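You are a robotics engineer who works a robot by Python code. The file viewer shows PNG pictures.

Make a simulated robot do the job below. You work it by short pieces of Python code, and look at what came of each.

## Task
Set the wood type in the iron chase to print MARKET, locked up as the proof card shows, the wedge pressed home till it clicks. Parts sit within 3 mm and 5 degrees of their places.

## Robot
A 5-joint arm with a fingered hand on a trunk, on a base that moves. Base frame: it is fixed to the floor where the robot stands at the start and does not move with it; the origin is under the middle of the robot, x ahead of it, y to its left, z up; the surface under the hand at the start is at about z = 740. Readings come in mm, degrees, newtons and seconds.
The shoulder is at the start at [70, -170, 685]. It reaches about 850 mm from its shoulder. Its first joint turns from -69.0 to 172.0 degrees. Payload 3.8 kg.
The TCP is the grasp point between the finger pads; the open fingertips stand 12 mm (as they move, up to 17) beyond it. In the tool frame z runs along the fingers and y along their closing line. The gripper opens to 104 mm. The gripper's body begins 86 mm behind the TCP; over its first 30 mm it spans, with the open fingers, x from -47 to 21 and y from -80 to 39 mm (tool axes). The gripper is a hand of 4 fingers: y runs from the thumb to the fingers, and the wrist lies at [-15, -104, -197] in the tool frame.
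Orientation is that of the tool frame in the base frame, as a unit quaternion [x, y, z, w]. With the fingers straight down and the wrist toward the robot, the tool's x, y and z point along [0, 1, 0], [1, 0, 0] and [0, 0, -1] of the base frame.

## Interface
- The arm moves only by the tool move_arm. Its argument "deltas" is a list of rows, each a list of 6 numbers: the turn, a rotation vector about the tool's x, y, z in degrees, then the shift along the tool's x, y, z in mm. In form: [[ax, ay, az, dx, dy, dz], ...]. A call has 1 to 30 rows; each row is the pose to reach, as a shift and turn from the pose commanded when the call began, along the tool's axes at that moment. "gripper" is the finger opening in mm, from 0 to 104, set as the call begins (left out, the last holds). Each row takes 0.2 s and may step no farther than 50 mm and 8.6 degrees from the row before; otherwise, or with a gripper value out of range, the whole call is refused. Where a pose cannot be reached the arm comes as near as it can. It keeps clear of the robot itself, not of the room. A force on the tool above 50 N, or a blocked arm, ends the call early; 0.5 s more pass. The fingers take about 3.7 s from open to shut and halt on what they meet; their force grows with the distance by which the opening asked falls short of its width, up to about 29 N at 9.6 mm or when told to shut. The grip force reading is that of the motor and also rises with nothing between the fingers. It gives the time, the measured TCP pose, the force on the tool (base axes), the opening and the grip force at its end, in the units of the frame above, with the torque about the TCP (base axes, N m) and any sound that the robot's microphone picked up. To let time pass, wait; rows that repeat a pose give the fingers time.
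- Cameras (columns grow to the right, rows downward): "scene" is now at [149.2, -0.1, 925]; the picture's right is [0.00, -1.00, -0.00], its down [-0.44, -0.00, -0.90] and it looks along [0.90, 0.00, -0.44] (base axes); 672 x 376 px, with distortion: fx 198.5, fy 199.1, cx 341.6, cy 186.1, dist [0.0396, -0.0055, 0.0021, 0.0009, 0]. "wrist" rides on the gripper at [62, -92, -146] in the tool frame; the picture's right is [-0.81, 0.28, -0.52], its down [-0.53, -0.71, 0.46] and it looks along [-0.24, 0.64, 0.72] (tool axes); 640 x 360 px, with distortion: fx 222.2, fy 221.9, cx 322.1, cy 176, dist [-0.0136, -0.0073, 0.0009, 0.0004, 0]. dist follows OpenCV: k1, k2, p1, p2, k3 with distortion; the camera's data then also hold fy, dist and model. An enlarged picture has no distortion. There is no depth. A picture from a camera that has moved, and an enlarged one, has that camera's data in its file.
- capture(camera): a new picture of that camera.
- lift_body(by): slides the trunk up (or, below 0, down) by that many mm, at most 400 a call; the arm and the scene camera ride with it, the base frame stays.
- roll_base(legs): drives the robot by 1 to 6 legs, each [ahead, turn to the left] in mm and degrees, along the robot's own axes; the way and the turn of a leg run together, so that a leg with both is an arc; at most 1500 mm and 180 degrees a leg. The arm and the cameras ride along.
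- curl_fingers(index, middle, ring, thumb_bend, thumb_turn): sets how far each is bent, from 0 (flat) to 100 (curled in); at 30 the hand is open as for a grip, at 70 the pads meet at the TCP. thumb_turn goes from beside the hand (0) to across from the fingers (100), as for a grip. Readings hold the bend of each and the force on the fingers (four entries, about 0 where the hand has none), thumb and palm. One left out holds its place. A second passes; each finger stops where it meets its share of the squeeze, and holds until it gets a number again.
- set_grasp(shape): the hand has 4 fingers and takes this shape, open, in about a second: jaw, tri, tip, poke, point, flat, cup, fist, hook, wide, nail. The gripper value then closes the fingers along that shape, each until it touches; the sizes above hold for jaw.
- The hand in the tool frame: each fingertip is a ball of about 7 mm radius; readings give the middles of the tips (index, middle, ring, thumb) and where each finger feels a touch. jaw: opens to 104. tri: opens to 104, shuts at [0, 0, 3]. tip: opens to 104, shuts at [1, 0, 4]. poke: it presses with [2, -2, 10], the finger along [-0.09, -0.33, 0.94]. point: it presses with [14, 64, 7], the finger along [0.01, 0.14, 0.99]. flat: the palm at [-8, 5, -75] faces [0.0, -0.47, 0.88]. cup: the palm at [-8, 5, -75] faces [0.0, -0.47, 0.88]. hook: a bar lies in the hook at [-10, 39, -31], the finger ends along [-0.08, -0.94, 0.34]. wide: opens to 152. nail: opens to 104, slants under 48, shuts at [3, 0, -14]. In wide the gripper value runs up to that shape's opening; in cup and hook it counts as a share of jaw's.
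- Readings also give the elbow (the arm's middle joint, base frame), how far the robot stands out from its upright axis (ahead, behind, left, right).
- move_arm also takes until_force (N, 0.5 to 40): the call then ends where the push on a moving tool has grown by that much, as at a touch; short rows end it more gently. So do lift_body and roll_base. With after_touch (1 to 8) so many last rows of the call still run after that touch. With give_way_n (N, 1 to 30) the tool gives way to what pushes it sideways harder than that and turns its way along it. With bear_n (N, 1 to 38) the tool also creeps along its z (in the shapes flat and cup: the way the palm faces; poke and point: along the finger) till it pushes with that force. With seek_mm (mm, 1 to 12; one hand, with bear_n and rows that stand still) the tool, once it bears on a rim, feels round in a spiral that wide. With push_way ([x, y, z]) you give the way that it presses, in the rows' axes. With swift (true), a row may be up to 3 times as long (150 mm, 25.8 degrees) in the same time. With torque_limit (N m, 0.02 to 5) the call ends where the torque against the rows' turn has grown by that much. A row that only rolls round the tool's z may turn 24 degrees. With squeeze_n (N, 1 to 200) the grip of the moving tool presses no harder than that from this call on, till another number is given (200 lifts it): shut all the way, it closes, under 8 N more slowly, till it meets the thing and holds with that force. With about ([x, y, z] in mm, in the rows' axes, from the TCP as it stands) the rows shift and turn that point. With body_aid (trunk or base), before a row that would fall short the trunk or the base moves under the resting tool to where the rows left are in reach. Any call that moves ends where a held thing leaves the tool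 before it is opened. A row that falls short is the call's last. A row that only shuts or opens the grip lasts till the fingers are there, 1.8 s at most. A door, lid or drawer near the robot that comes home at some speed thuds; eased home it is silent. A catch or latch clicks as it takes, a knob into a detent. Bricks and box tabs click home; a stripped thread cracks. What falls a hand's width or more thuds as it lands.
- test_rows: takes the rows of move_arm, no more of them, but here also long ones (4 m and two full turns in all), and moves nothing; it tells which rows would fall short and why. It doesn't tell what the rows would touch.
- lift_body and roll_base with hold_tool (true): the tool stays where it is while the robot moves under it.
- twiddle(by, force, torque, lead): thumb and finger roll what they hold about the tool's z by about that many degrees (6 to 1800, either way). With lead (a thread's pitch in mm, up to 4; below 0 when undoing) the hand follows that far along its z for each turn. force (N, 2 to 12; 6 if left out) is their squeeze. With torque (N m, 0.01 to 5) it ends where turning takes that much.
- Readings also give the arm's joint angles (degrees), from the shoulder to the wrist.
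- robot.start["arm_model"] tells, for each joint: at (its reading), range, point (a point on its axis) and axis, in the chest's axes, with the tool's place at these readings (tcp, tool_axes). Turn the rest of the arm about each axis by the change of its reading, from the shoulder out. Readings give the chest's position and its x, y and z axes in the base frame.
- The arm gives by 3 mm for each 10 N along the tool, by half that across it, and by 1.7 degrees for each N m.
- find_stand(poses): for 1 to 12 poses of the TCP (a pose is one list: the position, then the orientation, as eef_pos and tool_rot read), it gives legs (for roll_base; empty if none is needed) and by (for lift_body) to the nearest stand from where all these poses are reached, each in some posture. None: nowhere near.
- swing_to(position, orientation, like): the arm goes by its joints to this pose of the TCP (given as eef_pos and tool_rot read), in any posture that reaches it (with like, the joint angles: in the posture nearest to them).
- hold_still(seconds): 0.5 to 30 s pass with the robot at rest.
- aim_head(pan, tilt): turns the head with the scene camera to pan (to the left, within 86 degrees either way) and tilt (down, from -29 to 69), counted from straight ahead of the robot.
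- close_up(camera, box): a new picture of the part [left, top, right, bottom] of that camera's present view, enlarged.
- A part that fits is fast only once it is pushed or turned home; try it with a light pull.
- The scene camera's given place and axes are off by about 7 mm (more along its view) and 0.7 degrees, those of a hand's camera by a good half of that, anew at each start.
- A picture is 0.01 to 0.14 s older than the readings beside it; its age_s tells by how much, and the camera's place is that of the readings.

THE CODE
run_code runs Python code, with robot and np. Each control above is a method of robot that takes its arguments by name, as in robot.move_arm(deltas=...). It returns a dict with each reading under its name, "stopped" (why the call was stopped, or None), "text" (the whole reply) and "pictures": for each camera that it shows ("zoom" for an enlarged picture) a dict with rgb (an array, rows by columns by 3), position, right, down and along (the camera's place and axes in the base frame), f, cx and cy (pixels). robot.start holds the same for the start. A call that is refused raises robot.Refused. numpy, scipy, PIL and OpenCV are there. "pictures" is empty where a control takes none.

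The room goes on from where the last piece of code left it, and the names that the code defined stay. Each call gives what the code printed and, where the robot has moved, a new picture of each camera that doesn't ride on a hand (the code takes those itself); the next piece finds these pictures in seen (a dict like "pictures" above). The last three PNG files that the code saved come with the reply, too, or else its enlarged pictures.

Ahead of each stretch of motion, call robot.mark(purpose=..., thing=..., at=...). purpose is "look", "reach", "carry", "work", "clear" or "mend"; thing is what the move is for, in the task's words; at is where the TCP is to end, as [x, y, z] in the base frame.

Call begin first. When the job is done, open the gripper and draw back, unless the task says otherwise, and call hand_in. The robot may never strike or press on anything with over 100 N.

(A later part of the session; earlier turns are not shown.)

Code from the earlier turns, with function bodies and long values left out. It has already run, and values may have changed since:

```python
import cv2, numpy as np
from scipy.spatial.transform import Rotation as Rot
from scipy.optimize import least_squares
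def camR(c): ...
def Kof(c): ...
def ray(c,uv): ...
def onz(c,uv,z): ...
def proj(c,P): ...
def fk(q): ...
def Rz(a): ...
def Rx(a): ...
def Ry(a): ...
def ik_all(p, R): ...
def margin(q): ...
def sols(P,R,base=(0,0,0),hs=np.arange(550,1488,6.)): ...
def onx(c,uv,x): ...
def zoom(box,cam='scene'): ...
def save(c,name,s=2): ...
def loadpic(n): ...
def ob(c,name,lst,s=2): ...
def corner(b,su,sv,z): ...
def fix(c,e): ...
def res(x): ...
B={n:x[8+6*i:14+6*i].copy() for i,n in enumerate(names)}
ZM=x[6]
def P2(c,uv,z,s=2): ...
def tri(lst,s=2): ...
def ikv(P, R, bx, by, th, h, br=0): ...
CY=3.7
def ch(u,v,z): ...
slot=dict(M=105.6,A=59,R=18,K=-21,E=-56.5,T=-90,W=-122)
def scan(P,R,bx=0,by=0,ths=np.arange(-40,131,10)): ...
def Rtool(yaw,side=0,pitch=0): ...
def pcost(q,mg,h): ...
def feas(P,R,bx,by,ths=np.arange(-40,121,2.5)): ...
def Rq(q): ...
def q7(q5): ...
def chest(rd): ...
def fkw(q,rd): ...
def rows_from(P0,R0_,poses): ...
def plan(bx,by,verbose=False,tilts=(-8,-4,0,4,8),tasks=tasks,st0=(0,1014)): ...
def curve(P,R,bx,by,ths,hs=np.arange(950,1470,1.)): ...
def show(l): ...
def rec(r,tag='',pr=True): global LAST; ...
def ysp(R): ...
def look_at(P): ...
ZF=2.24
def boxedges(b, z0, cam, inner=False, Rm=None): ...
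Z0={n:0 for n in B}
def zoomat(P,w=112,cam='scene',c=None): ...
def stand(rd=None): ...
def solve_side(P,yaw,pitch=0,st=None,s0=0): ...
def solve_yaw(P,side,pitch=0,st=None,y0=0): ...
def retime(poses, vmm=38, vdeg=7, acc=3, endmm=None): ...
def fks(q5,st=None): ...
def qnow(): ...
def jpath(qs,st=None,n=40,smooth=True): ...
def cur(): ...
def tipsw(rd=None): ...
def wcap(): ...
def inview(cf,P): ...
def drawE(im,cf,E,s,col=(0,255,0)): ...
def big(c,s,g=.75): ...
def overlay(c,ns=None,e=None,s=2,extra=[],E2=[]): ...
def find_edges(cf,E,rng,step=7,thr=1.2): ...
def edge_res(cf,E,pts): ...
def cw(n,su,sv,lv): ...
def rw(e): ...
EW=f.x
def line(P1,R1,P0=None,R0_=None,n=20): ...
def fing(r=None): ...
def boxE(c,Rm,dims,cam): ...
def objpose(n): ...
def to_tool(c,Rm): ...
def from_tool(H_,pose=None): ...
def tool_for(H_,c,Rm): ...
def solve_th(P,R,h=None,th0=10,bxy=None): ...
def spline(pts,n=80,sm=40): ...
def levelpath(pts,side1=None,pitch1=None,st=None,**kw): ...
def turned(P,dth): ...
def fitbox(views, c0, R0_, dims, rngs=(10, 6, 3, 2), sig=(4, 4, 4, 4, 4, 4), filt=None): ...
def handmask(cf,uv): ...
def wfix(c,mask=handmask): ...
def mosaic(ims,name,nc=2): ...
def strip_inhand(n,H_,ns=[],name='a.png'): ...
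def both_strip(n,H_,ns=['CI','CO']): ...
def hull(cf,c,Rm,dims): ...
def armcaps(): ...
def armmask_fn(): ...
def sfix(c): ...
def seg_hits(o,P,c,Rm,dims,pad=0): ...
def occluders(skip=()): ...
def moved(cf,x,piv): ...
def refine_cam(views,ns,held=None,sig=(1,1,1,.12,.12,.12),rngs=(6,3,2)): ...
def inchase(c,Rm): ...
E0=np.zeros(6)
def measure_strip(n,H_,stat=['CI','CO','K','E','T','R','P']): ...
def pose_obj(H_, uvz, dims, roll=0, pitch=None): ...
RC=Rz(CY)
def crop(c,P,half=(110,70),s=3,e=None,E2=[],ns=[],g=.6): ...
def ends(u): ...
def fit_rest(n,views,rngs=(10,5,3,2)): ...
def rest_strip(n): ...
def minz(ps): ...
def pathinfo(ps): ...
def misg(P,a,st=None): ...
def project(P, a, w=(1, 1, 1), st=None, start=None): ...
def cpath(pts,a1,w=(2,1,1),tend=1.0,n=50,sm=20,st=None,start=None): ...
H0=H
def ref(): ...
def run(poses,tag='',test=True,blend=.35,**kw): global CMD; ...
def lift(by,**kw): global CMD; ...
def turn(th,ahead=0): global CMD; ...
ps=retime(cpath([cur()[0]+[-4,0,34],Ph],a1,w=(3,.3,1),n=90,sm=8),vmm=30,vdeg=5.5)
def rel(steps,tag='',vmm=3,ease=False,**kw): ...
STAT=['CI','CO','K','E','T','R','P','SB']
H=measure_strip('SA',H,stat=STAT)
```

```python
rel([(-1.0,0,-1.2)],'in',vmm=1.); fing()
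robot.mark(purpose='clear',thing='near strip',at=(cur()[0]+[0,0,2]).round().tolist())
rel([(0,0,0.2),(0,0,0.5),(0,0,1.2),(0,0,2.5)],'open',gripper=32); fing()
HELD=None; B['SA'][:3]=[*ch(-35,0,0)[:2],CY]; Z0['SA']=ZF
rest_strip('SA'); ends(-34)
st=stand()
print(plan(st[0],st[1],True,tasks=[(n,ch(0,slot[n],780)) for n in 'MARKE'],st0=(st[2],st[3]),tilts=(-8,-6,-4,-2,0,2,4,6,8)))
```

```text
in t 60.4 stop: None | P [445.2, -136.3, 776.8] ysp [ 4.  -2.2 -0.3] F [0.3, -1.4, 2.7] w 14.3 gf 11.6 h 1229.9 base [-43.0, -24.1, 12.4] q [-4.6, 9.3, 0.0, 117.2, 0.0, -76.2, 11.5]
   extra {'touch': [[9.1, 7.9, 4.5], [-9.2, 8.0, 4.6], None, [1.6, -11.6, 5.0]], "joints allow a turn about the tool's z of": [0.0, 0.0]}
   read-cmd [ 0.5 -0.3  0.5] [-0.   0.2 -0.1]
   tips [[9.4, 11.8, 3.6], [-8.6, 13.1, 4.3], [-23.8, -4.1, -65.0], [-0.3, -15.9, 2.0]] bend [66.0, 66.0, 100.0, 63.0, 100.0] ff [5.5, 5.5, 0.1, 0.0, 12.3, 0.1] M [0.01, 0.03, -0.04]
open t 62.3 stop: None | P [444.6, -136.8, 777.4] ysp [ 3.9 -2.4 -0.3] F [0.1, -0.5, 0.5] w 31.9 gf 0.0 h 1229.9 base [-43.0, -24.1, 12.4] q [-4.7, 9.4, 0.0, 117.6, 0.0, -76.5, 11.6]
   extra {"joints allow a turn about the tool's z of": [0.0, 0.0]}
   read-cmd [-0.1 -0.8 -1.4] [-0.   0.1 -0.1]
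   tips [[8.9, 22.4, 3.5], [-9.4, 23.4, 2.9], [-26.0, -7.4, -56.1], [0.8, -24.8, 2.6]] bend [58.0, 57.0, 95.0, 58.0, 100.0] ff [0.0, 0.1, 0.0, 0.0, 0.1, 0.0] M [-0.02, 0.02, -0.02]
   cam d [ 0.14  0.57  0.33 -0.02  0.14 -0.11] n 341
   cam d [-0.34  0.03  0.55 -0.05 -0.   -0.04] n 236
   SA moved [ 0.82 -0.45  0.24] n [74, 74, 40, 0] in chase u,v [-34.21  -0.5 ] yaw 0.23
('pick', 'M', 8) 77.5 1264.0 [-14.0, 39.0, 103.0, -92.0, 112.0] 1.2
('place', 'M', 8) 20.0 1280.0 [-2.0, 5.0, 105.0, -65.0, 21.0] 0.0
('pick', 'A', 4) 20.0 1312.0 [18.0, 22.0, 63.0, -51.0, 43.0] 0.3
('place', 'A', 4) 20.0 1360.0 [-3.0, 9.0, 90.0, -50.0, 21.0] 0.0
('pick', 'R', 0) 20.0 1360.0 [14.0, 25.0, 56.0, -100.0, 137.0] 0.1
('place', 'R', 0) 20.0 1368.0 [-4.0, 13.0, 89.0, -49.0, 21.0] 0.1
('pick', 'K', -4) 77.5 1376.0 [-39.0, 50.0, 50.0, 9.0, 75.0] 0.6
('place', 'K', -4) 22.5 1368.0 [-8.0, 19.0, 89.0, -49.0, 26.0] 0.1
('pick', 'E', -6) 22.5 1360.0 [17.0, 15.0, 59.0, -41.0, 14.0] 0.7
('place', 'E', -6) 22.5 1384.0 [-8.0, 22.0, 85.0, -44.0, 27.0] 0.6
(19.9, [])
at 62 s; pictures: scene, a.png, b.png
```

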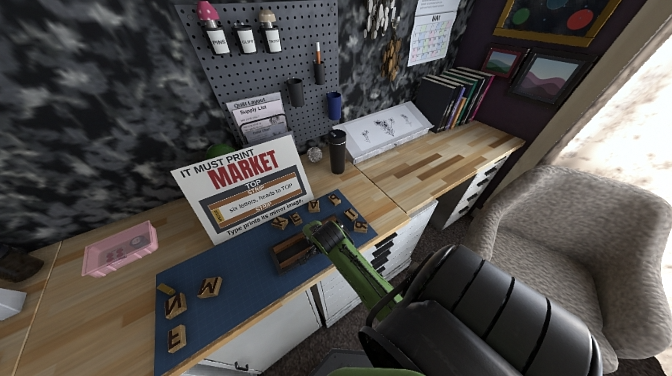

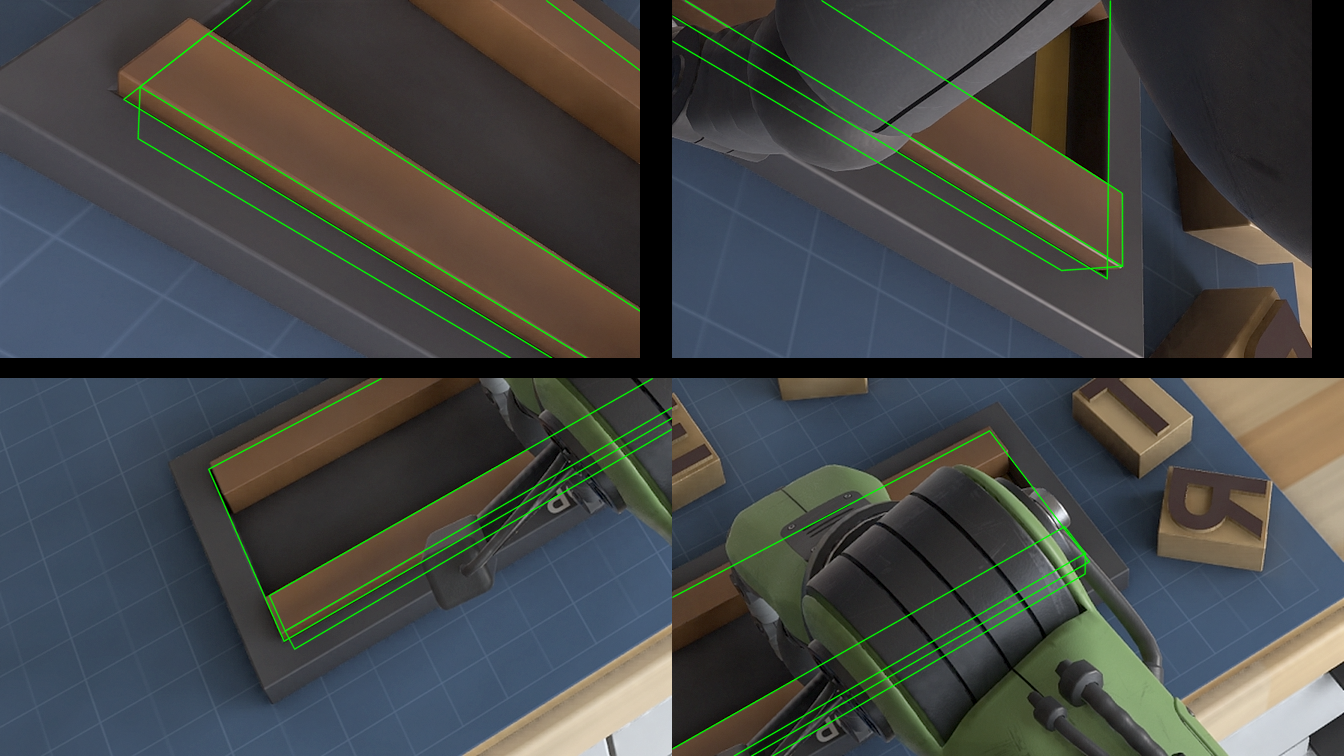

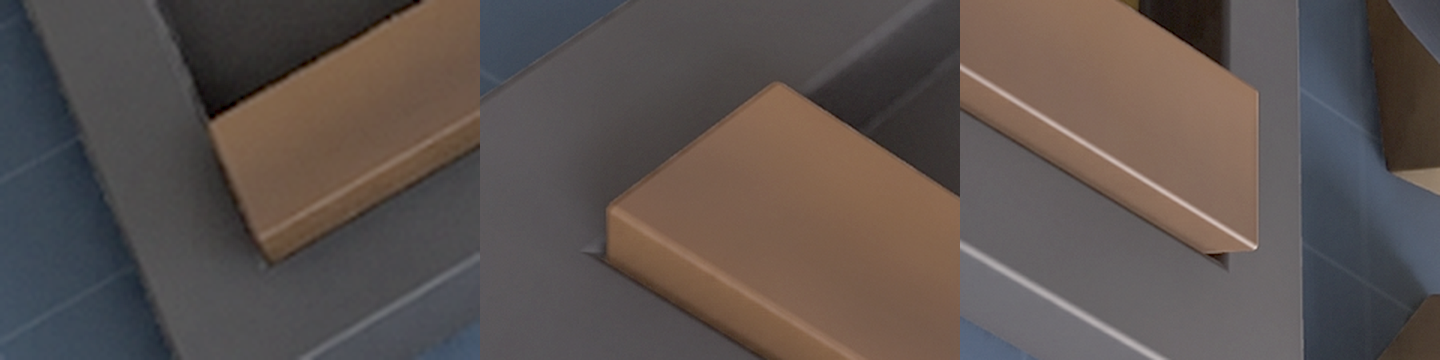

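```python
B['SA'][:3]=[*ch(-35.0,0.8,0)[:2],CY]
def options(n,sides,tp,tq,dy=0,zp=768,zq=781,v=None):
    st=stand()
    for s in sides:
        print(s,'pick',curve([*B[n][:2],zp],Rtool(B[n][2]+dy,s),st[0],st[1],tp))
        print(s,'place',curve(ch(0,slot[n] if v is None else v,zq),Rtool(CY+dy,s),st[0],st[1],tq))
options('M',(0,3,5),(75,80,85),(15,20,25,30))
print(misg([*B['M'][:2],768],[B['M'][2],3,0],(-43,-23,80,1300)))
print(misg(ch(0,slot['M'],781),[CY,3,0],(-43,-23,25,1250)))
```

```text
0 pick [(75.0, 1236, [-6, 37, 104, -104, 99]), (80.0, 1306, [-11, 36, 93, -91, 106]), (85.0, 1362, [-13, 35, 82, -81, 112])]
0 place [(30.0, 1160, [0, 18, 127, -95, 32])]
3 pick [(75.0, 1239, [-8, 37, 105, -101, 102]), (80.0, 1303, [-13, 37, 95, -90, 109]), (85.0, 1355, [-16, 36, 85, -80, 115])]
3 place [(25.0, 1138, [5, 12, 128, -97, 25]), (30.0, 1231, [-6, 17, 118, -78, 34])]
5 pick [(75.0, 1239, [-9, 38, 106, -99, 104]), (80.0, 1300, [-15, 38, 97, -88, 112]), (85.0, 1349, [-18, 37, 87, -79, 117])]
5 place [(25.0, 1217, [-2, 11, 118, -80, 27]), (30.0, 1280, [-8, 16, 110, -67, 35])]
(0.49610829468261247, array([ 0.01, -0.15,  1.68]), -0.12298239430317137, 1.4029372310675274)
(-3.5511443396344142, array([0.89, 1.27, 0.67]), -0.024319243110273003, 0.5277839403276152)
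at 62 s; pictures: none, as the robot has not moved
```

```python
def pickpose(n,side,dy=0,z=768.5,pitch=0):
    R=Rtool(B[n][2]+dy,side,pitch); P=np.array([*B[n][:2],z]); P[:2]+=(R@[0,1.2,-3.5])[:2]
    return P,R
Pg,Rg=pickpose('M',4); th,q,mg,m=solve_th(Pg,Rg,th0=75); print(th,q,mg)
dth=stand()[2]-th; Ph=turned(Pg+[0,0,38],dth); a1=ysp(Rz(dth)@Rg); print(Ph,a1)
ps=retime(cpath([ref()[0]+[0,0,40],Ph],a1,w=(3,1,1),n=80,sm=30,start=ref())); pathinfo(ps)
robot.mark(purpose='reach',thing='letter M',at=Pg.round().tolist())
run(ps,'swing',gripper=72)
Z5=zoomat([ch(0,60,760)],w=100); save(overlay(Z5,ns=['SA','SB','CO']),'b.png',1)
turn(th); fing()
w=wcap(); z=zoomat([objpose('M')[0]],w=220,cam='wrist',c=w); save(overlay(z,e=EW,s=1.5,extra=[(p,7) for p in tipsw()[[0,1,3]]]),'a.png',1)
```

```text
74.15403433358621 [  -7.58   37.37  106.93 -101.52  102.06] 13.48079466336425
[ 410.53 -382.68  806.5 ] [-83.87   4.     0.  ]
   path margin 5.0 end [-86.3   3.9  -2.1] [  -5.   39.  112. -110.  103.]
   rows 16 [([445, -137, 791], [2, -2, 0]), ([438, -188, 816], [-15, 1, 1]), ([429, -251, 813], [-36, 2, 2]), ([421, -306, 810], [-56, 3, 2]), ([414, -356, 808], [-76, 3, 0]), ([411, -383, 806], [-86, 4, -2])]
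swing t 66.0 stop: None | P [410.2, -382.7, 805.6] ysp [-86.3   3.9  -2.1] F [1.0, -0.5, -0.8] w 72.7 gf 0.0 h 1229.9 base [-43.0, -24.1, 12.4] q [-5.6, 39.2, 0.0, 111.7, 0.0, -109.9, 102.8]
   extra {"joints allow a turn about the tool's z of": [10.0, 0.0]}
   read-cmd [-0.3 -0.  -0.9] [-0.   0.1  0. ]
roll t 69.3 stop: None | P [491.2, 203.8, 807.1] ysp [-24.9   3.9  -2.1] F [-0.4, 0.0, -0.2] w 72.7 gf 0.1 h 1229.8 base [-41.6, -24.8, 73.5] q [-5.4, 39.1, 0.0, 111.7, 0.0, -110.1, 102.7]
   tips [[9.6, 43.0, 3.7], [-9.9, 42.7, 3.6], [-26.0, -7.4, -56.1], [-0.2, -44.0, 3.4]] bend [43.0, 42.0, 95.0, 42.0, 99.0] ff [0.1, 0.0, 0.1, 0.0, 0.1, 0.0] M [0.01, 0.02, -0.01]
at 69 s; pictures: scene, b.png, a.png
```

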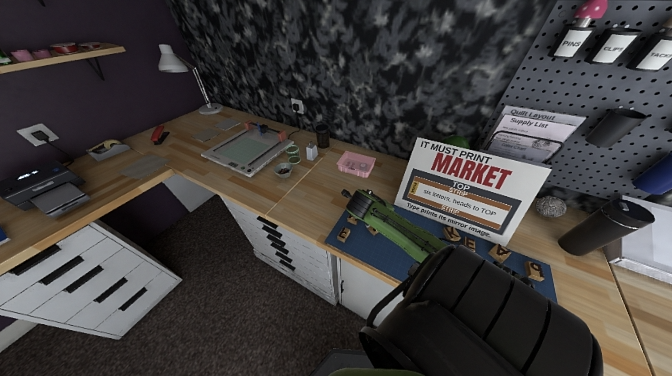

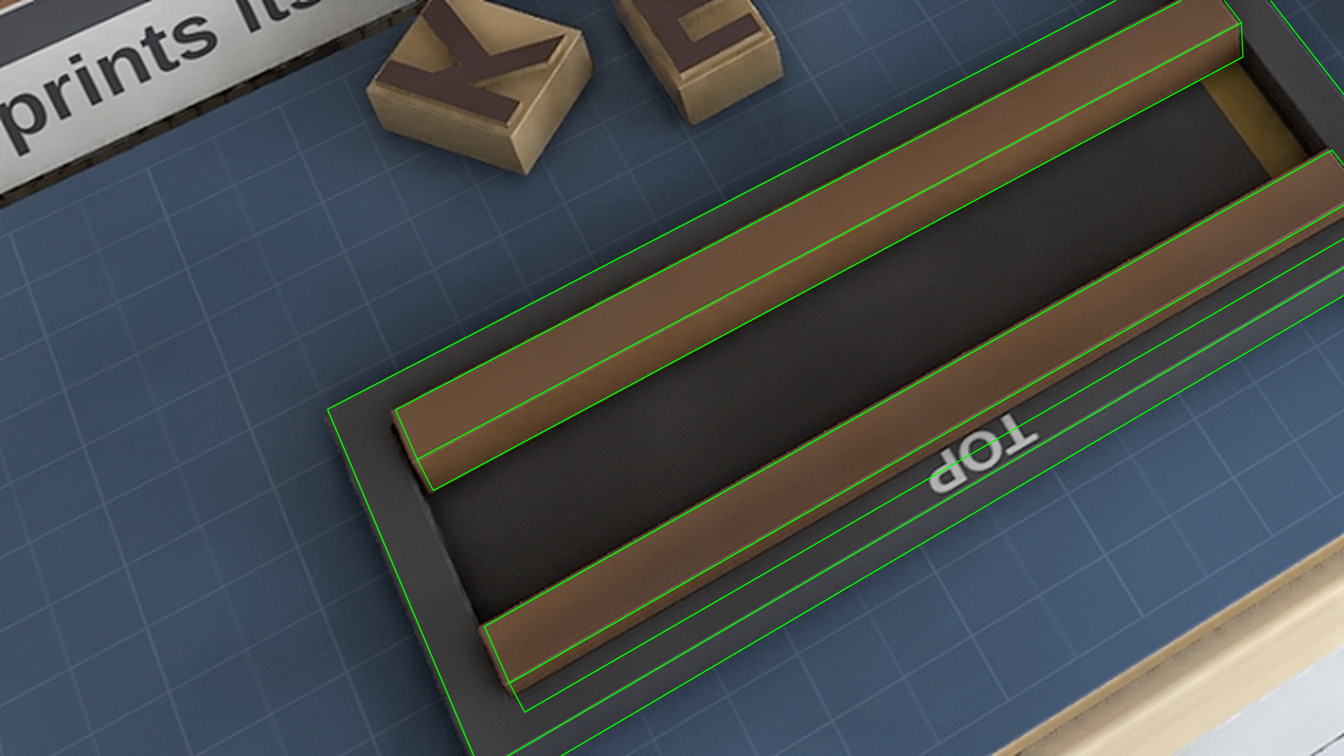

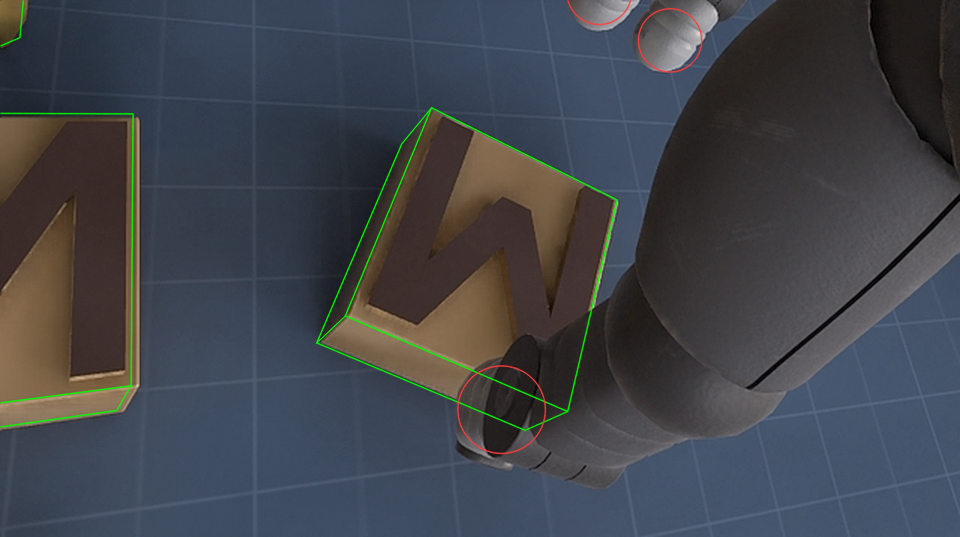

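```python
ZG=769.3
def grab(n,side,dy=0,sq=9,w=(.3,1,1),z=None):
    global HELD,H,H0
    Pg,Rg=pickpose(n,side,dy,z or ZG); a=ysp(Rg); a0=ysp(ref()[1]); a[0]=a0[0]+(a[0]-a0[0]+180)%360-180
    run(retime(cpath([Pg+[0,0,14],Pg],a,w=w,tend=.6,start=ref()),vmm=13),'down')
    rec(robot.move_arm(deltas=[[0]*6],gripper=0,squeeze_n=sq),'grip'); fing()
    HELD=n; H=to_tool(*objpose(n)); H0=H; print('   H',H[0])
def inhand(n,H_,name='a.png',ns=[]):
    c,Rm=from_tool(H_); d=B[n][3:6]; z=zoomat([c],w=190,cam='wrist')
    filt=lambda p,q: not(p[0]==1 and q[0]==1) and not(p[1]==-1 and q[1]==-1)
    c,Rm=fitbox([wfix(z,mask=lettermask)],c,Rm,d,rngs=(8,4,2),sig=(1.5,1.5,.7,1.5,1.5,2),filt=filt)
    if name: save(overlay(z,ns=ns,e=EW,s=1.4,E2=boxE(c,Rm,d,z)),name,1)
    H2=to_tool(c,Rm); print('   centre',c,'ypr',Rot.from_matrix(Rm).as_euler('ZYX',degrees=True),'in tool',H2[0]); return H2
LPOLY=np.array([(588,505),(606,480),(655,462),(672,420),(690,385),(622,385),(622,340),(660,285),(735,235),(800,220),(1280,240),(1280,720),(960,720),(955,595),(880,535),(820,462),(760,520),(700,570),(630,575),(590,550)],np.float32)/2
def lettermask(cf,uv):
    u=(uv[0]-cf['cx'])/cf['f']*222.2+322.1; v=(uv[1]-cf['cy'])/cf['f']*221.9+176
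    return cv2.pointPolygonTest(LPOLY,(float(u),float(v)),False)<0
grab('M',4)
H=inhand('M',H,ns=['M','N'])
```

```text
path margin 4.8 end [-22.2   4.    0.2] [  -7.   37.  107. -102.  102.]
down t 70.9 stop: None | P [489.0, 205.1, 768.8] ysp [-22.3   4.3   0.2] F [0.4, -0.1, -0.2] w 72.7 gf 0.0 h 1229.9 base [-41.6, -24.9, 73.4] q [-7.5, 37.2, 0.0, 107.0, 0.0, -101.4, 101.9]
   extra {"joints allow a turn about the tool's z of": [20.0, 0.0]}
   read-cmd [-1.   0.  -0.5] [-0.1  0.2 -0. ]
grip t 72.8 stop: None | P [489.2, 205.2, 768.9] ysp [-22.3   4.3   0.2] F [0.9, 0.7, 0.1] w 44.9 gf 9.2 h 1229.8 base [-41.6, -24.8, 73.4] q [-7.5, 37.2, 0.0, 107.0, 0.0, -101.3, 101.9]
   extra {'mean force': [0.04, -0.05, -0.05], 'touch': [[9.1, 22.3, 5.0], [-7.6, 23.6, 3.7], None, [-0.3, -26.0, 2.8]], "joints allow a turn about the tool's z of": [20.0, 0.0]}
   tips [[9.3, 27.7, 3.9], [-8.0, 28.2, 3.8], [-25.4, -6.8, -60.5], [-0.3, -32.7, 3.1]] bend [54.0, 54.0, 99.0, 53.0, 100.0] ff [3.9, 4.8, 0.1, 0.0, 8.9, 0.0] M [-0.03, -0.03, -0.03]
   H [-0.35 -0.39 10.62]
   fit d [-0.03 -0.1   0.02 -0.18  0.64 -0.16] n [77] rms 0.46
   centre [488.91 205.69 758.31] ypr [-22.34   0.64  -0.18] in tool [-0.45 -0.42 10.59]
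at 73 s; pictures: scene, a.png
```

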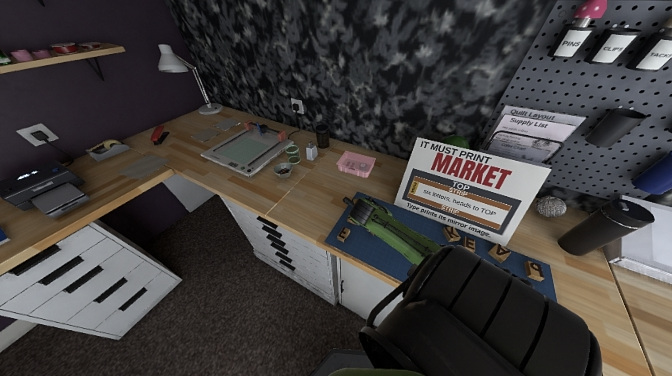

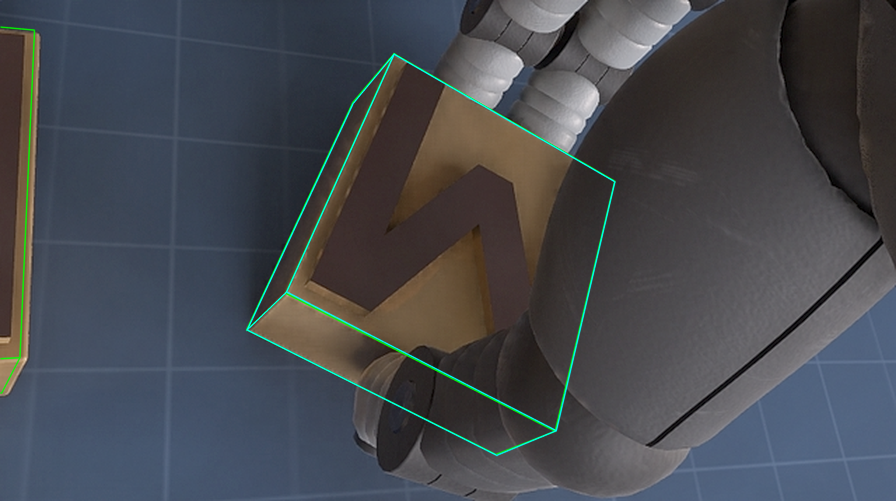

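```python
UC=0.2
def placepose(n,v,zb,H_=None,dy=0):
    return tool_for(H_ or H0,ch(UC,v,ZM+ZF+zb+B[n][5]/2),Rz(CY+dy))
def measure_letter(n,H_,stat=None,show_=True):
    stat=stat or [k for k in B if k not in(n,'CI','W')]
    c,Rm=from_tool(H_); d=B[n][3:6]
    zw=zoomat([c,c-[0,0,12]],w=260,cam='wrist'); zs=zoomat([c-[0,0,8]],w=100)
    wv=refine_cam([wfix(zw,lettermask)],stat,(c,Rm,d+[0,0,7]),sig=(.8,.8,.8,.08,.08,.08)); sv=refine_cam([sfix(zs)],stat,(c,Rm,d+[0,0,7]),rngs=(4,2))
    filt=lambda p,q: not(p[0]==1 and q[0]==1 and p[2]==1 and q[2]==1) and not(p[1]==-1 and q[1]==-1)
    c,Rm=fitbox(wv+sv,c,Rm,d,rngs=(6,3,2),sig=(1.5,1.5,.7,1.5,1.5,2),filt=filt)
    ns=[k for k in B if k!=n]
    if show_: mosaic([overlay(wv[0],ns=ns,e=E0,s=1.3,E2=boxE(c,Rm,d,wv[0])),crop(sv[0],c,(110,78),3,E0,E2=boxE(c,Rm,d,sv[0]))],'a.png')
    l,a=inchase(c,Rm); H2=to_tool(c,Rm)
    print('   in chase u,v,zbottom',(l-[0,0,d[2]/2]).round(2),'ypr',a.round(2),'in tool',H2[0])
    global ML; ML=(l-[0,0,d[2]/2],a)
    return H2
Pp,Rp=placepose('M',102,16); th,q,mg,m=solve_th(Pp,Rp,th0=27); print(Pp,th,q,mg)
dth=stand()[2]-th; Ph=turned([Pp[0],Pp[1],806],dth); a1=ysp(Rz(dth)@Rp)
ps=retime(cpath([ref()[0]+[0,0,38],Ph],a1,w=(3,1,1),n=80,sm=20,start=ref()),vmm=32,vdeg=6.5); pathinfo(ps)
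robot.mark(purpose='carry',thing='letter M',at=Pp.round().tolist())
run(ps,'carry'); turn(th); fing()
H=measure_letter('M',H)
```

```text
[473.79 -32.51 787.14] 25.730884491159767 [ -3.18  12.56 117.19 -78.81  28.23] 26.806954239802835
   path margin 11.1 end [51.2  4.2  0.1] [ -2.  13. 120. -83.  29.]
   rows 14 [([490, 205, 780], [-20, 4, -1]), ([460, 229, 807], [-4, 4, -1]), ([416, 267, 807], [16, 4, 1]), ([363, 310, 806], [35, 5, 1]), ([315, 350, 806], [50, 4, 0])]
carry t 76.1 stop: None | P [309.7, 355.1, 809.3] ysp [51.1  4.1  0.2] F [-0.1, -0.5, -0.3] w 44.9 gf 8.8 h 1229.9 base [-41.6, -24.9, 73.4] q [-1.8, 13.0, 0.0, 120.0, 0.0, -83.4, 28.6]
   extra {'touch': [[9.5, 22.7, 3.7], [-8.2, 22.9, 4.3], None, [0.1, -26.8, 2.4]], "joints allow a turn about the tool's z of": [0.0, 0.0]}
   read-cmd [0.2 0.5 3.3] [-0.2 -0.1  0.1]
roll t 78.8 stop: None | P [473.5, -34.6, 807.2] ysp [2.5 4.1 0.3] F [1.2, 0.3, -0.4] w 44.3 gf 8.6 h 1229.8 base [-41.8, -19.6, 25.4] q [-1.8, 12.9, 0.0, 120.0, 0.0, -83.4, 28.7]
   extra {'touch': [[9.2, 23.2, 4.9], [-9.1, 23.0, 3.7], None, [0.2, -26.7, 3.5]]}
   tips [[9.3, 27.7, 3.9], [-8.7, 28.4, 4.4], [-26.0, -4.3, -65.0], [-0.3, -32.7, 3.1]] bend [54.0, 54.0, 100.0, 53.0, 100.0] ff [4.4, 4.6, 0.0, 0.0, 8.8, 0.0] M [0.01, 0.0, -0.04]
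   cam d [-1.09 -4.04 -0.61  0.44  0.01 -0.01] n 177
   cam d [-0.25 -0.19 -0.09 -0.04  0.01 -0.01] n 86
   fit d [-0.92 -0.05  0.05 -8.06  0.85 -0.15] n [54, 6] rms 0.92
   in chase u,v,zbottom [-1.18 99.79 36.15] ypr [-1.48  1.62 -8.36] in tool [-0.5  -1.34 10.53]
at 79 s; pictures: scene, a.png
```

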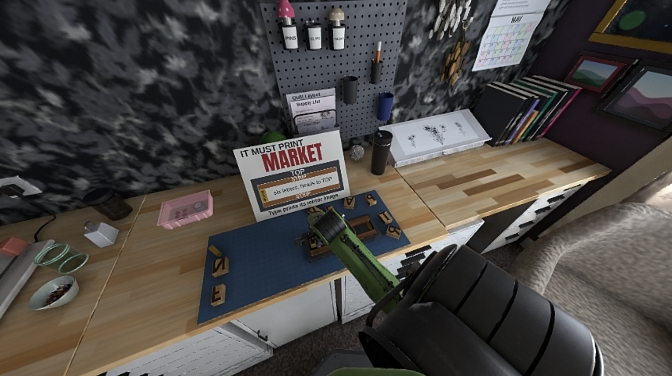

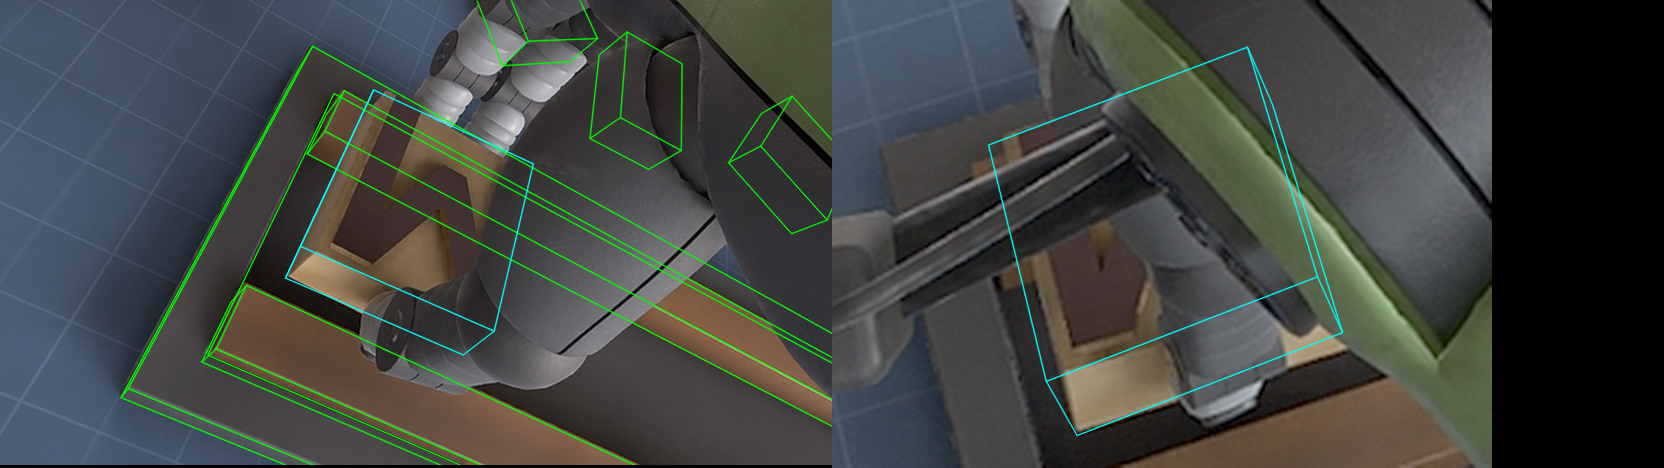

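```python
def silhouette(E,c,Rm,dims,cf):
    l=Rm.T@(cf['position']-c); hs=np.array(dims)/2; out=[]
    for e_ in E:
        ax=[i for i in range(3) if e_[2][i]==e_[3][i]]
        if sum(e_[2][i]*l[i]>hs[i] for i in ax)==1: out.append(e_)
    return out
def refine2(cf0,ns,held=None,sig=(1,1,.25,.01,.01,.04),rngs=(7,4,2)):
    x=np.zeros(6); piv=cur()[0]
    for rng in rngs:
        data=[]; cf=moved(cf0,x,piv)
        for n in ns:
            E=silhouette(boxedges(B[n],ZM+Z0[n],cf),*objpose(n),B[n][3:6],cf); pts=find_edges(cf,E,rng,step=8); oc=occluders([n])+([(*held,2.5)] if held else [])
            if len(n)==1: oc.append((objpose(n)[0]+[0,0,B[n][5]/2+1.65],Rz(B[n][2]),[B[n][3]-4,B[n][4]-3,3.3],0.3))
            pts=[p for p in pts if cf['mask'](cf,p[2]) and not any(seg_hits(cf['position'],E[p[0]][0]+p[1]*(E[p[0]][1]-E[p[0]][0]),*o) for o in oc)]
            data.append((E,pts))
        f=least_squares(lambda x:np.concatenate([edge_res(moved(cf0,x,piv),E,pts)*.4 for E,pts in data]+[x/np.array(sig)]),x,loss='soft_l1',f_scale=1); x=f.x
    print('   cam d',x.round(2),'n',sum(len(d[1]) for d in data)); return x,piv
def measure_letter(n,H_,stat=None):
    global ML
    stat=stat or [k for k in B if k not in(n,'CI','W')]
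    c,Rm=from_tool(H_); d=B[n][3:6]; w=wcap()
    zi=zoomat([c],w=150,cam='wrist',c=w); zw=zoomat([c,c-[0,0,12]],w=330,cam='wrist',c=w); zs=zoomat([c-[0,0,8]],w=100)
    filt=lambda p,q: not(p[0]==1 and q[0]==1 and p[2]==1 and q[2]==1) and not(p[1]==-1 and q[1]==-1)
    if (H_[1][:,0]@[0,1,0])<0: filt=lambda p,q: not(p[0]==-1 and q[0]==-1 and p[2]==1 and q[2]==1) and not(p[1]==1 and q[1]==1)
    vi=wfix(zi,lettermask)
    c,Rm=fitbox([vi],c,Rm,d,rngs=(8,4,2),sig=(.7,.7,.3,.7,.7,1),filt=filt); H2=to_tool(c,Rm)
    i0=overlay(vi,ns=[],e=E0,s=1,E2=boxE(c,Rm,d,vi))
    vw=wfix(zw,lettermask); x,piv=refine2(vw,stat,(c,Rm,d+[0,0,7])); vw=moved(vw,x,piv)
    Rr=Rot.from_rotvec(np.radians(x[3:])).as_matrix(); c=piv+Rr@(c-piv)+x[:3]; Rm=Rr@Rm
    vs=sfix(zs); xs,piv=refine2(vs,stat,(c,Rm,d+[0,0,7]),rngs=(4,2)); vs=moved(vs,xs,piv)
    ns=[k for k in B if k!=n and k!='CI' and np.linalg.norm(B[k][:2]-c[:2])<(400 if len(k)==2 else 100)]
    mosaic([i0,overlay(vw,ns=ns,e=E0,s=1,E2=boxE(c,Rm,d,vw)),big(zoomat([c,c-[0,0,12]],w=200,cam='wrist',c=w),1,.6),crop(vs,c,(106,60),3,E0,E2=boxE(c,Rm,d,vs))],'a.png')
    l,a=inchase(c,Rm); ML=(l-[0,0,d[2]/2],a)
    print('   in chase u,v,zbottom',ML[0].round(2),'ypr',a.round(2),'in tool',H2[0])
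    return H2
H=measure_letter('M',H0)
```

```text
fit d [-0.4   0.81  0.06  3.15  0.91 -0.02] n [104] rms 0.73
   cam d [-1.52 -2.12 -0.78  0.    0.   -0.04] n 126
   cam d [-0.15 -0.6  -0.03  0.    0.   -0.01] n 67
   in chase u,v,zbottom [-2.27 98.73 35.34] ypr [-1.14  1.05  3.03] in tool [ 0.46 -0.79 10.62]
at 79 s; pictures: a.png
```

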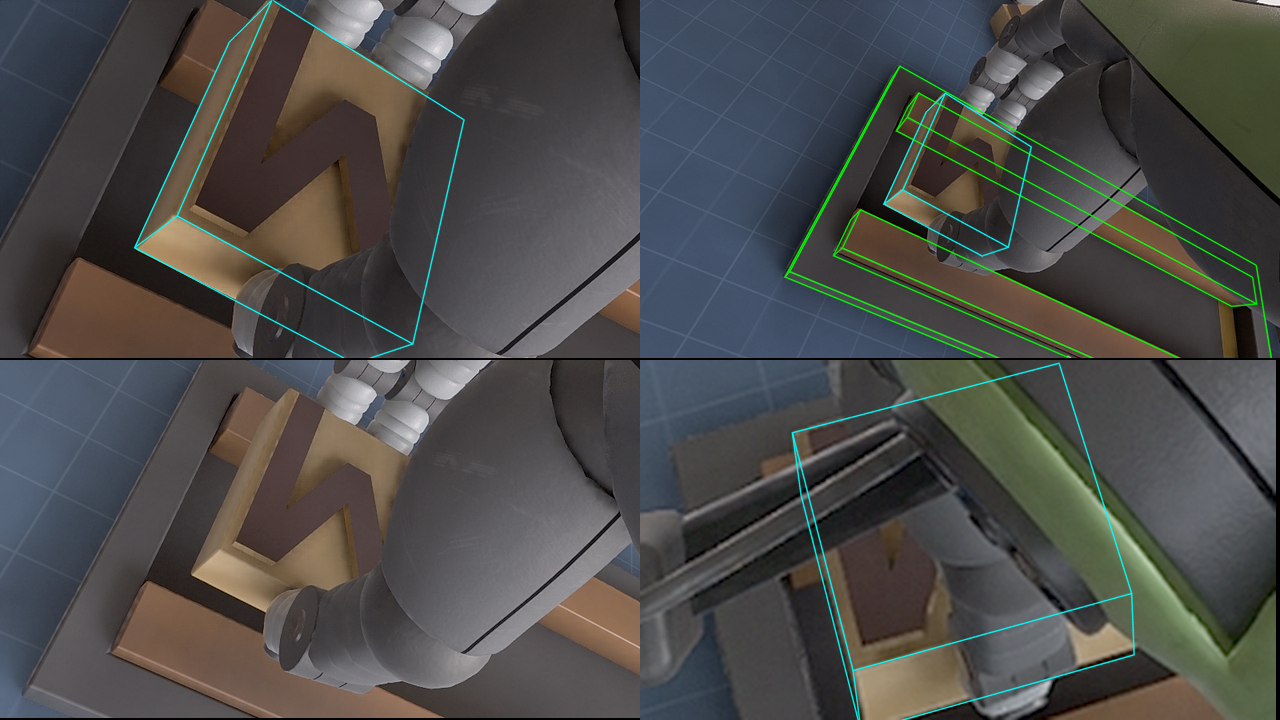

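```python
def dside_for(dyaw,dP=(0,0,0)):
    P,R=ref(); y,s,p=ysp(R); y0=solve_yaw(P,s,p,None,y)[0]; P1=P+RC@np.array(dP,float)
    return solve_side(P1,y0+dyaw,p,None,s)[0]-s
def approach(v,z=20.5,u=None,maxds=3):
    l,a=ML; dP=np.array([(UC if u is None else u)-l[0],v-l[1],z-l[2]]); ds=float(np.clip(dside_for(-((a[0]+90)%180-90),dP),-maxds,maxds)); print('   move',dP,ds)
    rel([(dP[0],dP[1],dP[2]*.65,ds),(*dP,ds)],'lower',vmm=8,ease=True)
approach(101.5,21)
H=measure_letter('M',H)
```

```text
move [  2.47   2.77 -14.34] -0.0977696478235659
lower t 80.3 stop: None | P [475.7, -31.7, 793.3] ysp [3.5 4.1 0.4] F [0.0, -0.3, 0.1] w 44.3 gf 9.0 h 1229.9 base [-41.8, -19.6, 25.5] q [-2.2, 12.4, 0.0, 117.4, 0.0, -80.2, 27.8]
   extra {'touch': [[9.0, 23.0, 4.7], [-9.2, 23.6, 3.5], None, [-0.2, -27.1, 2.8]], "joints allow a turn about the tool's z of": [0.0, 0.0]}
   read-cmd [-0.1 -0.5  0.6] [-0.2  0.1  0.1]
   fit d [-0.39 -0.53  0.01 -1.51 -0.01  0.03] n [96] rms 0.46
   cam d [-0.81 -2.44 -0.31  0.   -0.   -0.04] n 114
   cam d [-0.13 -0.45 -0.03  0.    0.   -0.01] n 68
   in chase u,v,zbottom [  0.36 100.57  21.91] ypr [-0.13  1.16  1.53] in tool [-0.07 -1.19 10.59]
at 80 s; pictures: scene, a.png
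```

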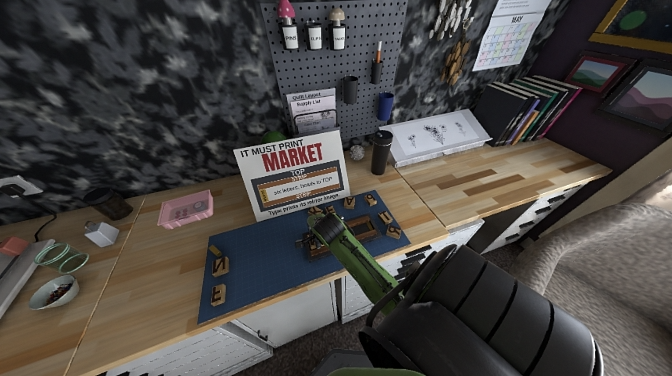

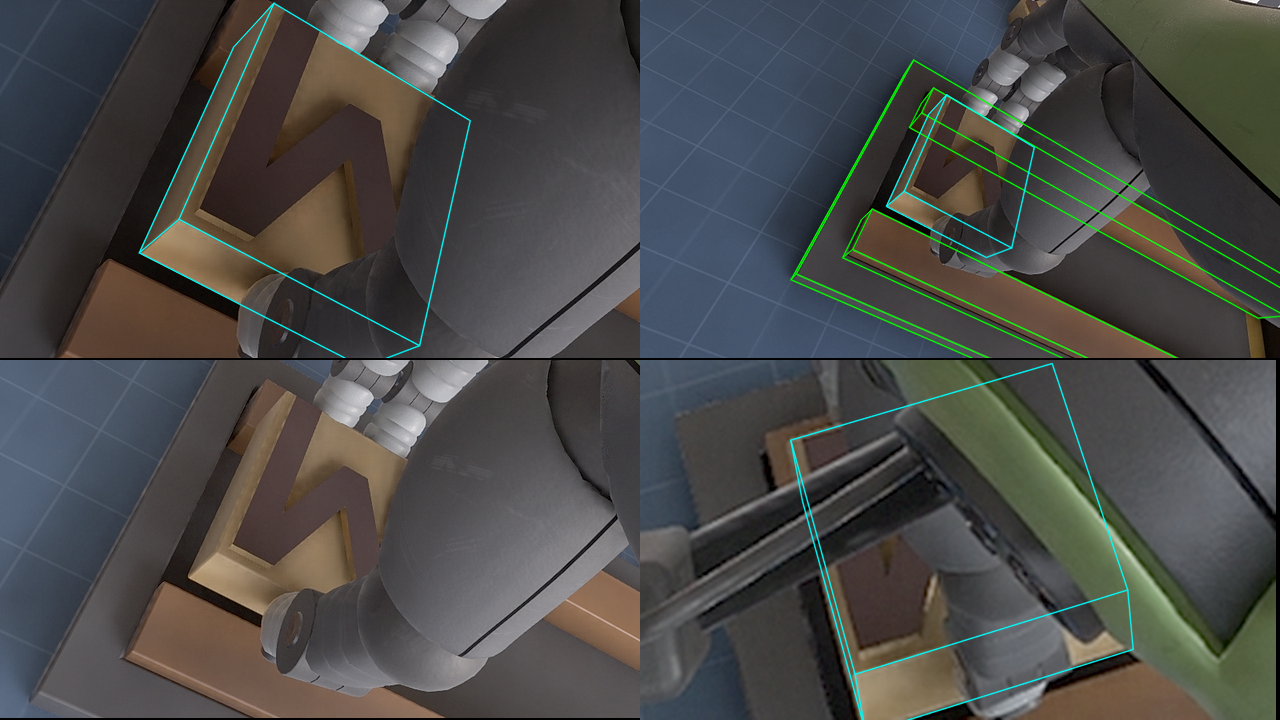

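```python
rel([(-0.1,2.4,-3),(-0.1,2.4,-8.6)],'in',vmm=2.); fing()
H=measure_letter('M',H)
```

```text
in t 81.7 stop: None | P [474.6, -30.7, 784.9] ysp [4.5 3.9 0.3] F [-0.1, -0.5, -0.6] w 44.2 gf 8.6 h 1229.8 base [-41.8, -19.6, 25.5] q [-2.5, 11.8, 0.0, 116.1, 0.0, -78.4, 26.5]
   extra {'touch': [[9.7, 22.7, 3.2], [-9.5, 22.9, 4.1], None, [0.3, -27.0, 3.6]], "joints allow a turn about the tool's z of": [0.0, 0.0]}
   read-cmd [-0.9 -1.7  0.6] [ 0.1 -0.2 -0. ]
   tips [[9.3, 27.7, 3.9], [-8.7, 28.4, 4.4], [-26.0, -4.3, -65.0], [-0.3, -32.7, 3.1]] bend [54.0, 54.0, 100.0, 53.0, 100.0] ff [4.2, 4.6, 0.0, 0.1, 9.1, 0.1] M [0.02, 0.03, -0.07]
   fit d [ 0.99  0.06 -0.04 -1.34 -1.38 -0.08] n [95] rms 0.5
   cam d [-0.46 -1.3  -0.33  0.   -0.   -0.05] n 108
   cam d [-0.31 -0.65 -0.03  0.    0.   -0.02] n 79
   in chase u,v,zbottom [  0.75 102.76  13.42] ypr [ 0.82 -0.33 -0.05] in tool [-0.01 -0.19 10.65]
at 82 s; pictures: scene, a.png
```

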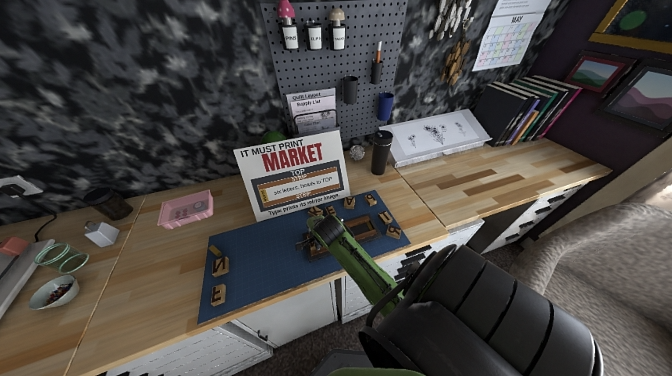

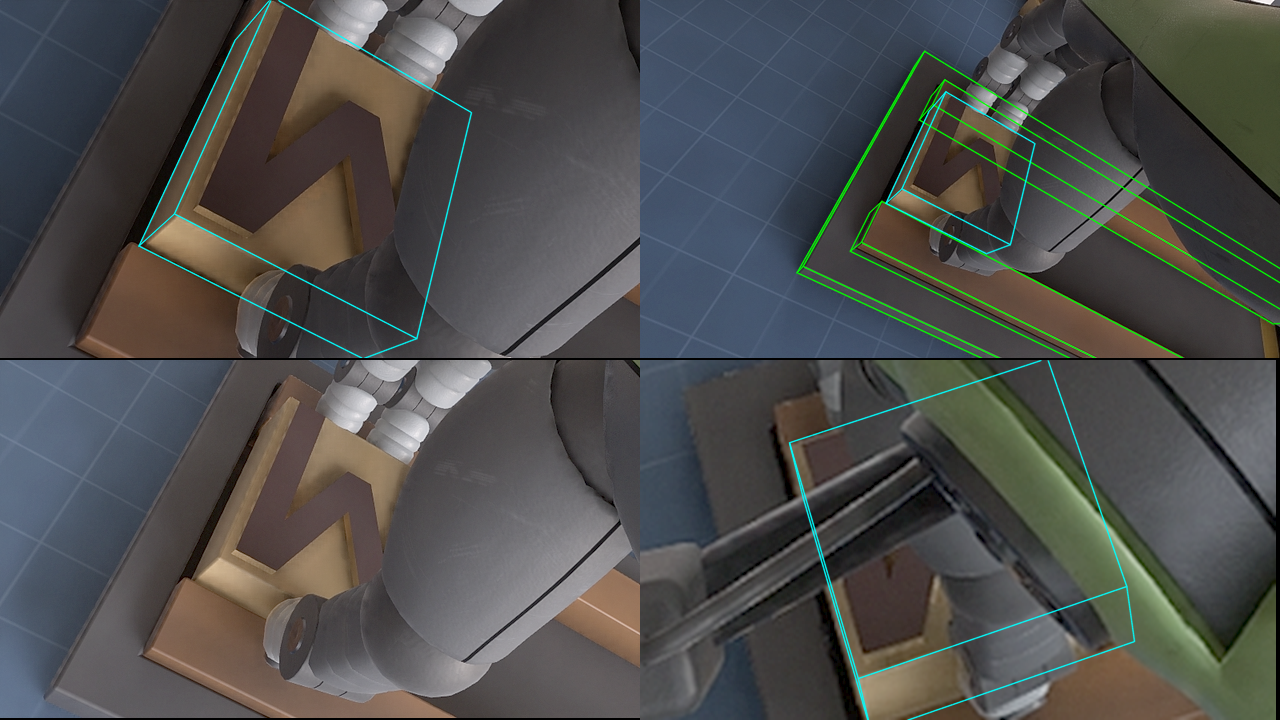

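```python
def rest_letter(n,others=()):
    stat=[k for k in B if k not in(n,'CI','W')+tuple(others)]; c,Rm=objpose(n); w=wcap()
    zw=zoomat([c+[0,20,0]],w=260,cam='wrist',c=w); zs=zoomat([c],w=100)
    vw=wfix(zw,lettermask); vw=moved(vw,*refine2(vw,stat)); vs=sfix(zs); vs=moved(vs,*refine2(vs,stat,rngs=(4,2)))
    for k in (n,)+tuple(others): fit_rest(k,[vw,vs],rngs=(6,3,2))
    mosaic([overlay(vw,ns=[n,*others],e=E0,s=1),big(zw,1,.6),crop(vs,c+[0,20,0],(106,60),3,E0,ns=[n,*others]),crop(vs,c+[0,20,0],(106,60),3,E0)],'a.png')
def release(n,op=62,others=()):
    global HELD
    robot.mark(purpose='clear',thing='letter '+n,at=cur()[0].round().tolist())
    rec(robot.move_arm(deltas=[[0]*6],gripper=op),'open'); fing()
    HELD=None; B[n][:3]=[*ch(ML[0][0],ML[0][1],0)[:2],CY]; Z0[n]=ZF
    rest_letter(n,others)
release('M')
options('A',(-2,0,2,4),(15,17.5,20,22.5,25.5),(17.5,20,22.5,25.5),zq=785)
```

```text
open t 83.1 stop: None | P [474.8, -30.9, 784.7] ysp [4.4 4.  0.3] F [-0.3, -0.1, 0.1] w 62.4 gf 0.1 h 1229.8 base [-41.8, -19.6, 25.5] q [-2.5, 11.9, 0.0, 116.1, 0.0, -78.4, 26.7]
   extra {'mean force': [-0.11, 0.06, 0.16], "joints allow a turn about the tool's z of": [0.0, 0.0]}
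   tips [[9.6, 37.6, 4.1], [-8.8, 38.9, 3.9], [-24.5, -7.0, -55.6], [0.0, -39.5, 2.7]] bend [46.0, 46.0, 95.0, 46.0, 100.0] ff [0.0, 0.1, 0.0, 0.0, 0.0, 0.0] M [-0.01, 0.01, 0.03]
   cam d [-0.51 -1.1  -0.15  0.   -0.   -0.03] n 91
   cam d [-0.21 -0.52 -0.04  0.    0.   -0.02] n 80
   M moved [-0.89  0.9   0.64] n [42, 4] in chase u,v [ -0.07 103.71] yaw 0.64
-2 pick [(17.5, 1142, [25, 24, 90, -86, 35]), (20.0, 1204, [19, 26, 84, -76, 40]), (22.5, 1248, [16, 27, 78, -68, 43]), (25.5, 1289, [14, 29, 71, -61, 47])]
-2 place [(20.0, 1096, [12, 12, 131, -108, 17]), (22.5, 1172, [1, 15, 124, -92, 22]), (25.5, 1221, [-5, 18, 119, -82, 28])]
0 pick [(15.0, 1127, [27, 22, 90, -87, 33]), (17.5, 1197, [21, 23, 84, -76, 38]), (20.0, 1245, [18, 25, 77, -67, 41]), (22.5, 1282, [16, 26, 72, -61, 44]), (25.5, 1318, [14, 27, 65, -54, 48])]
0 place [(17.5, 1094, [14, 9, 130, -107, 15]), (20.0, 1187, [2, 12, 121, -88, 20]), (22.5, 1235, [-3, 14, 116, -78, 24]), (25.5, 1270, [-7, 17, 111, -71, 29])]
2 pick [(15.0, 1193, [23, 21, 83, -75, 36]), (17.5, 1245, [20, 22, 76, -66, 39]), (20.0, 1284, [17, 23, 70, -59, 42]), (22.5, 1315, [16, 25, 65, -53, 45]), (25.5, 1347, [15, 26, 57, -46, 48])]
2 place [(17.5, 1219, [1, 8, 116, -80, 17]), (20.0, 1272, [-3, 11, 109, -69, 21]), (22.5, 1303, [-6, 13, 104, -63, 25]), (25.5, 1326, [-8, 16, 101, -58, 29])]
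4 pick [(15.0, 1248, [21, 19, 75, -64, 37]), (17.5, 1289, [19, 21, 68, -56, 40]), (20.0, 1322, [18, 22, 61, -50, 43]), (22.5, 1349, [18, 23, 55, -44, 45]), (25.5, 1376, [18, 25, 48, -37, 48])]
4 place [(17.5, 1352, [-2, 7, 92, -53, 18]), (20.0, 1377, [-3, 9, 87, -47, 21]), (22.5, 1390, [-4, 11, 85, -45, 24]), (25.5, 1397, [-6, 13, 85, -43, 29])]
at 83 s; pictures: scene, a.png
```

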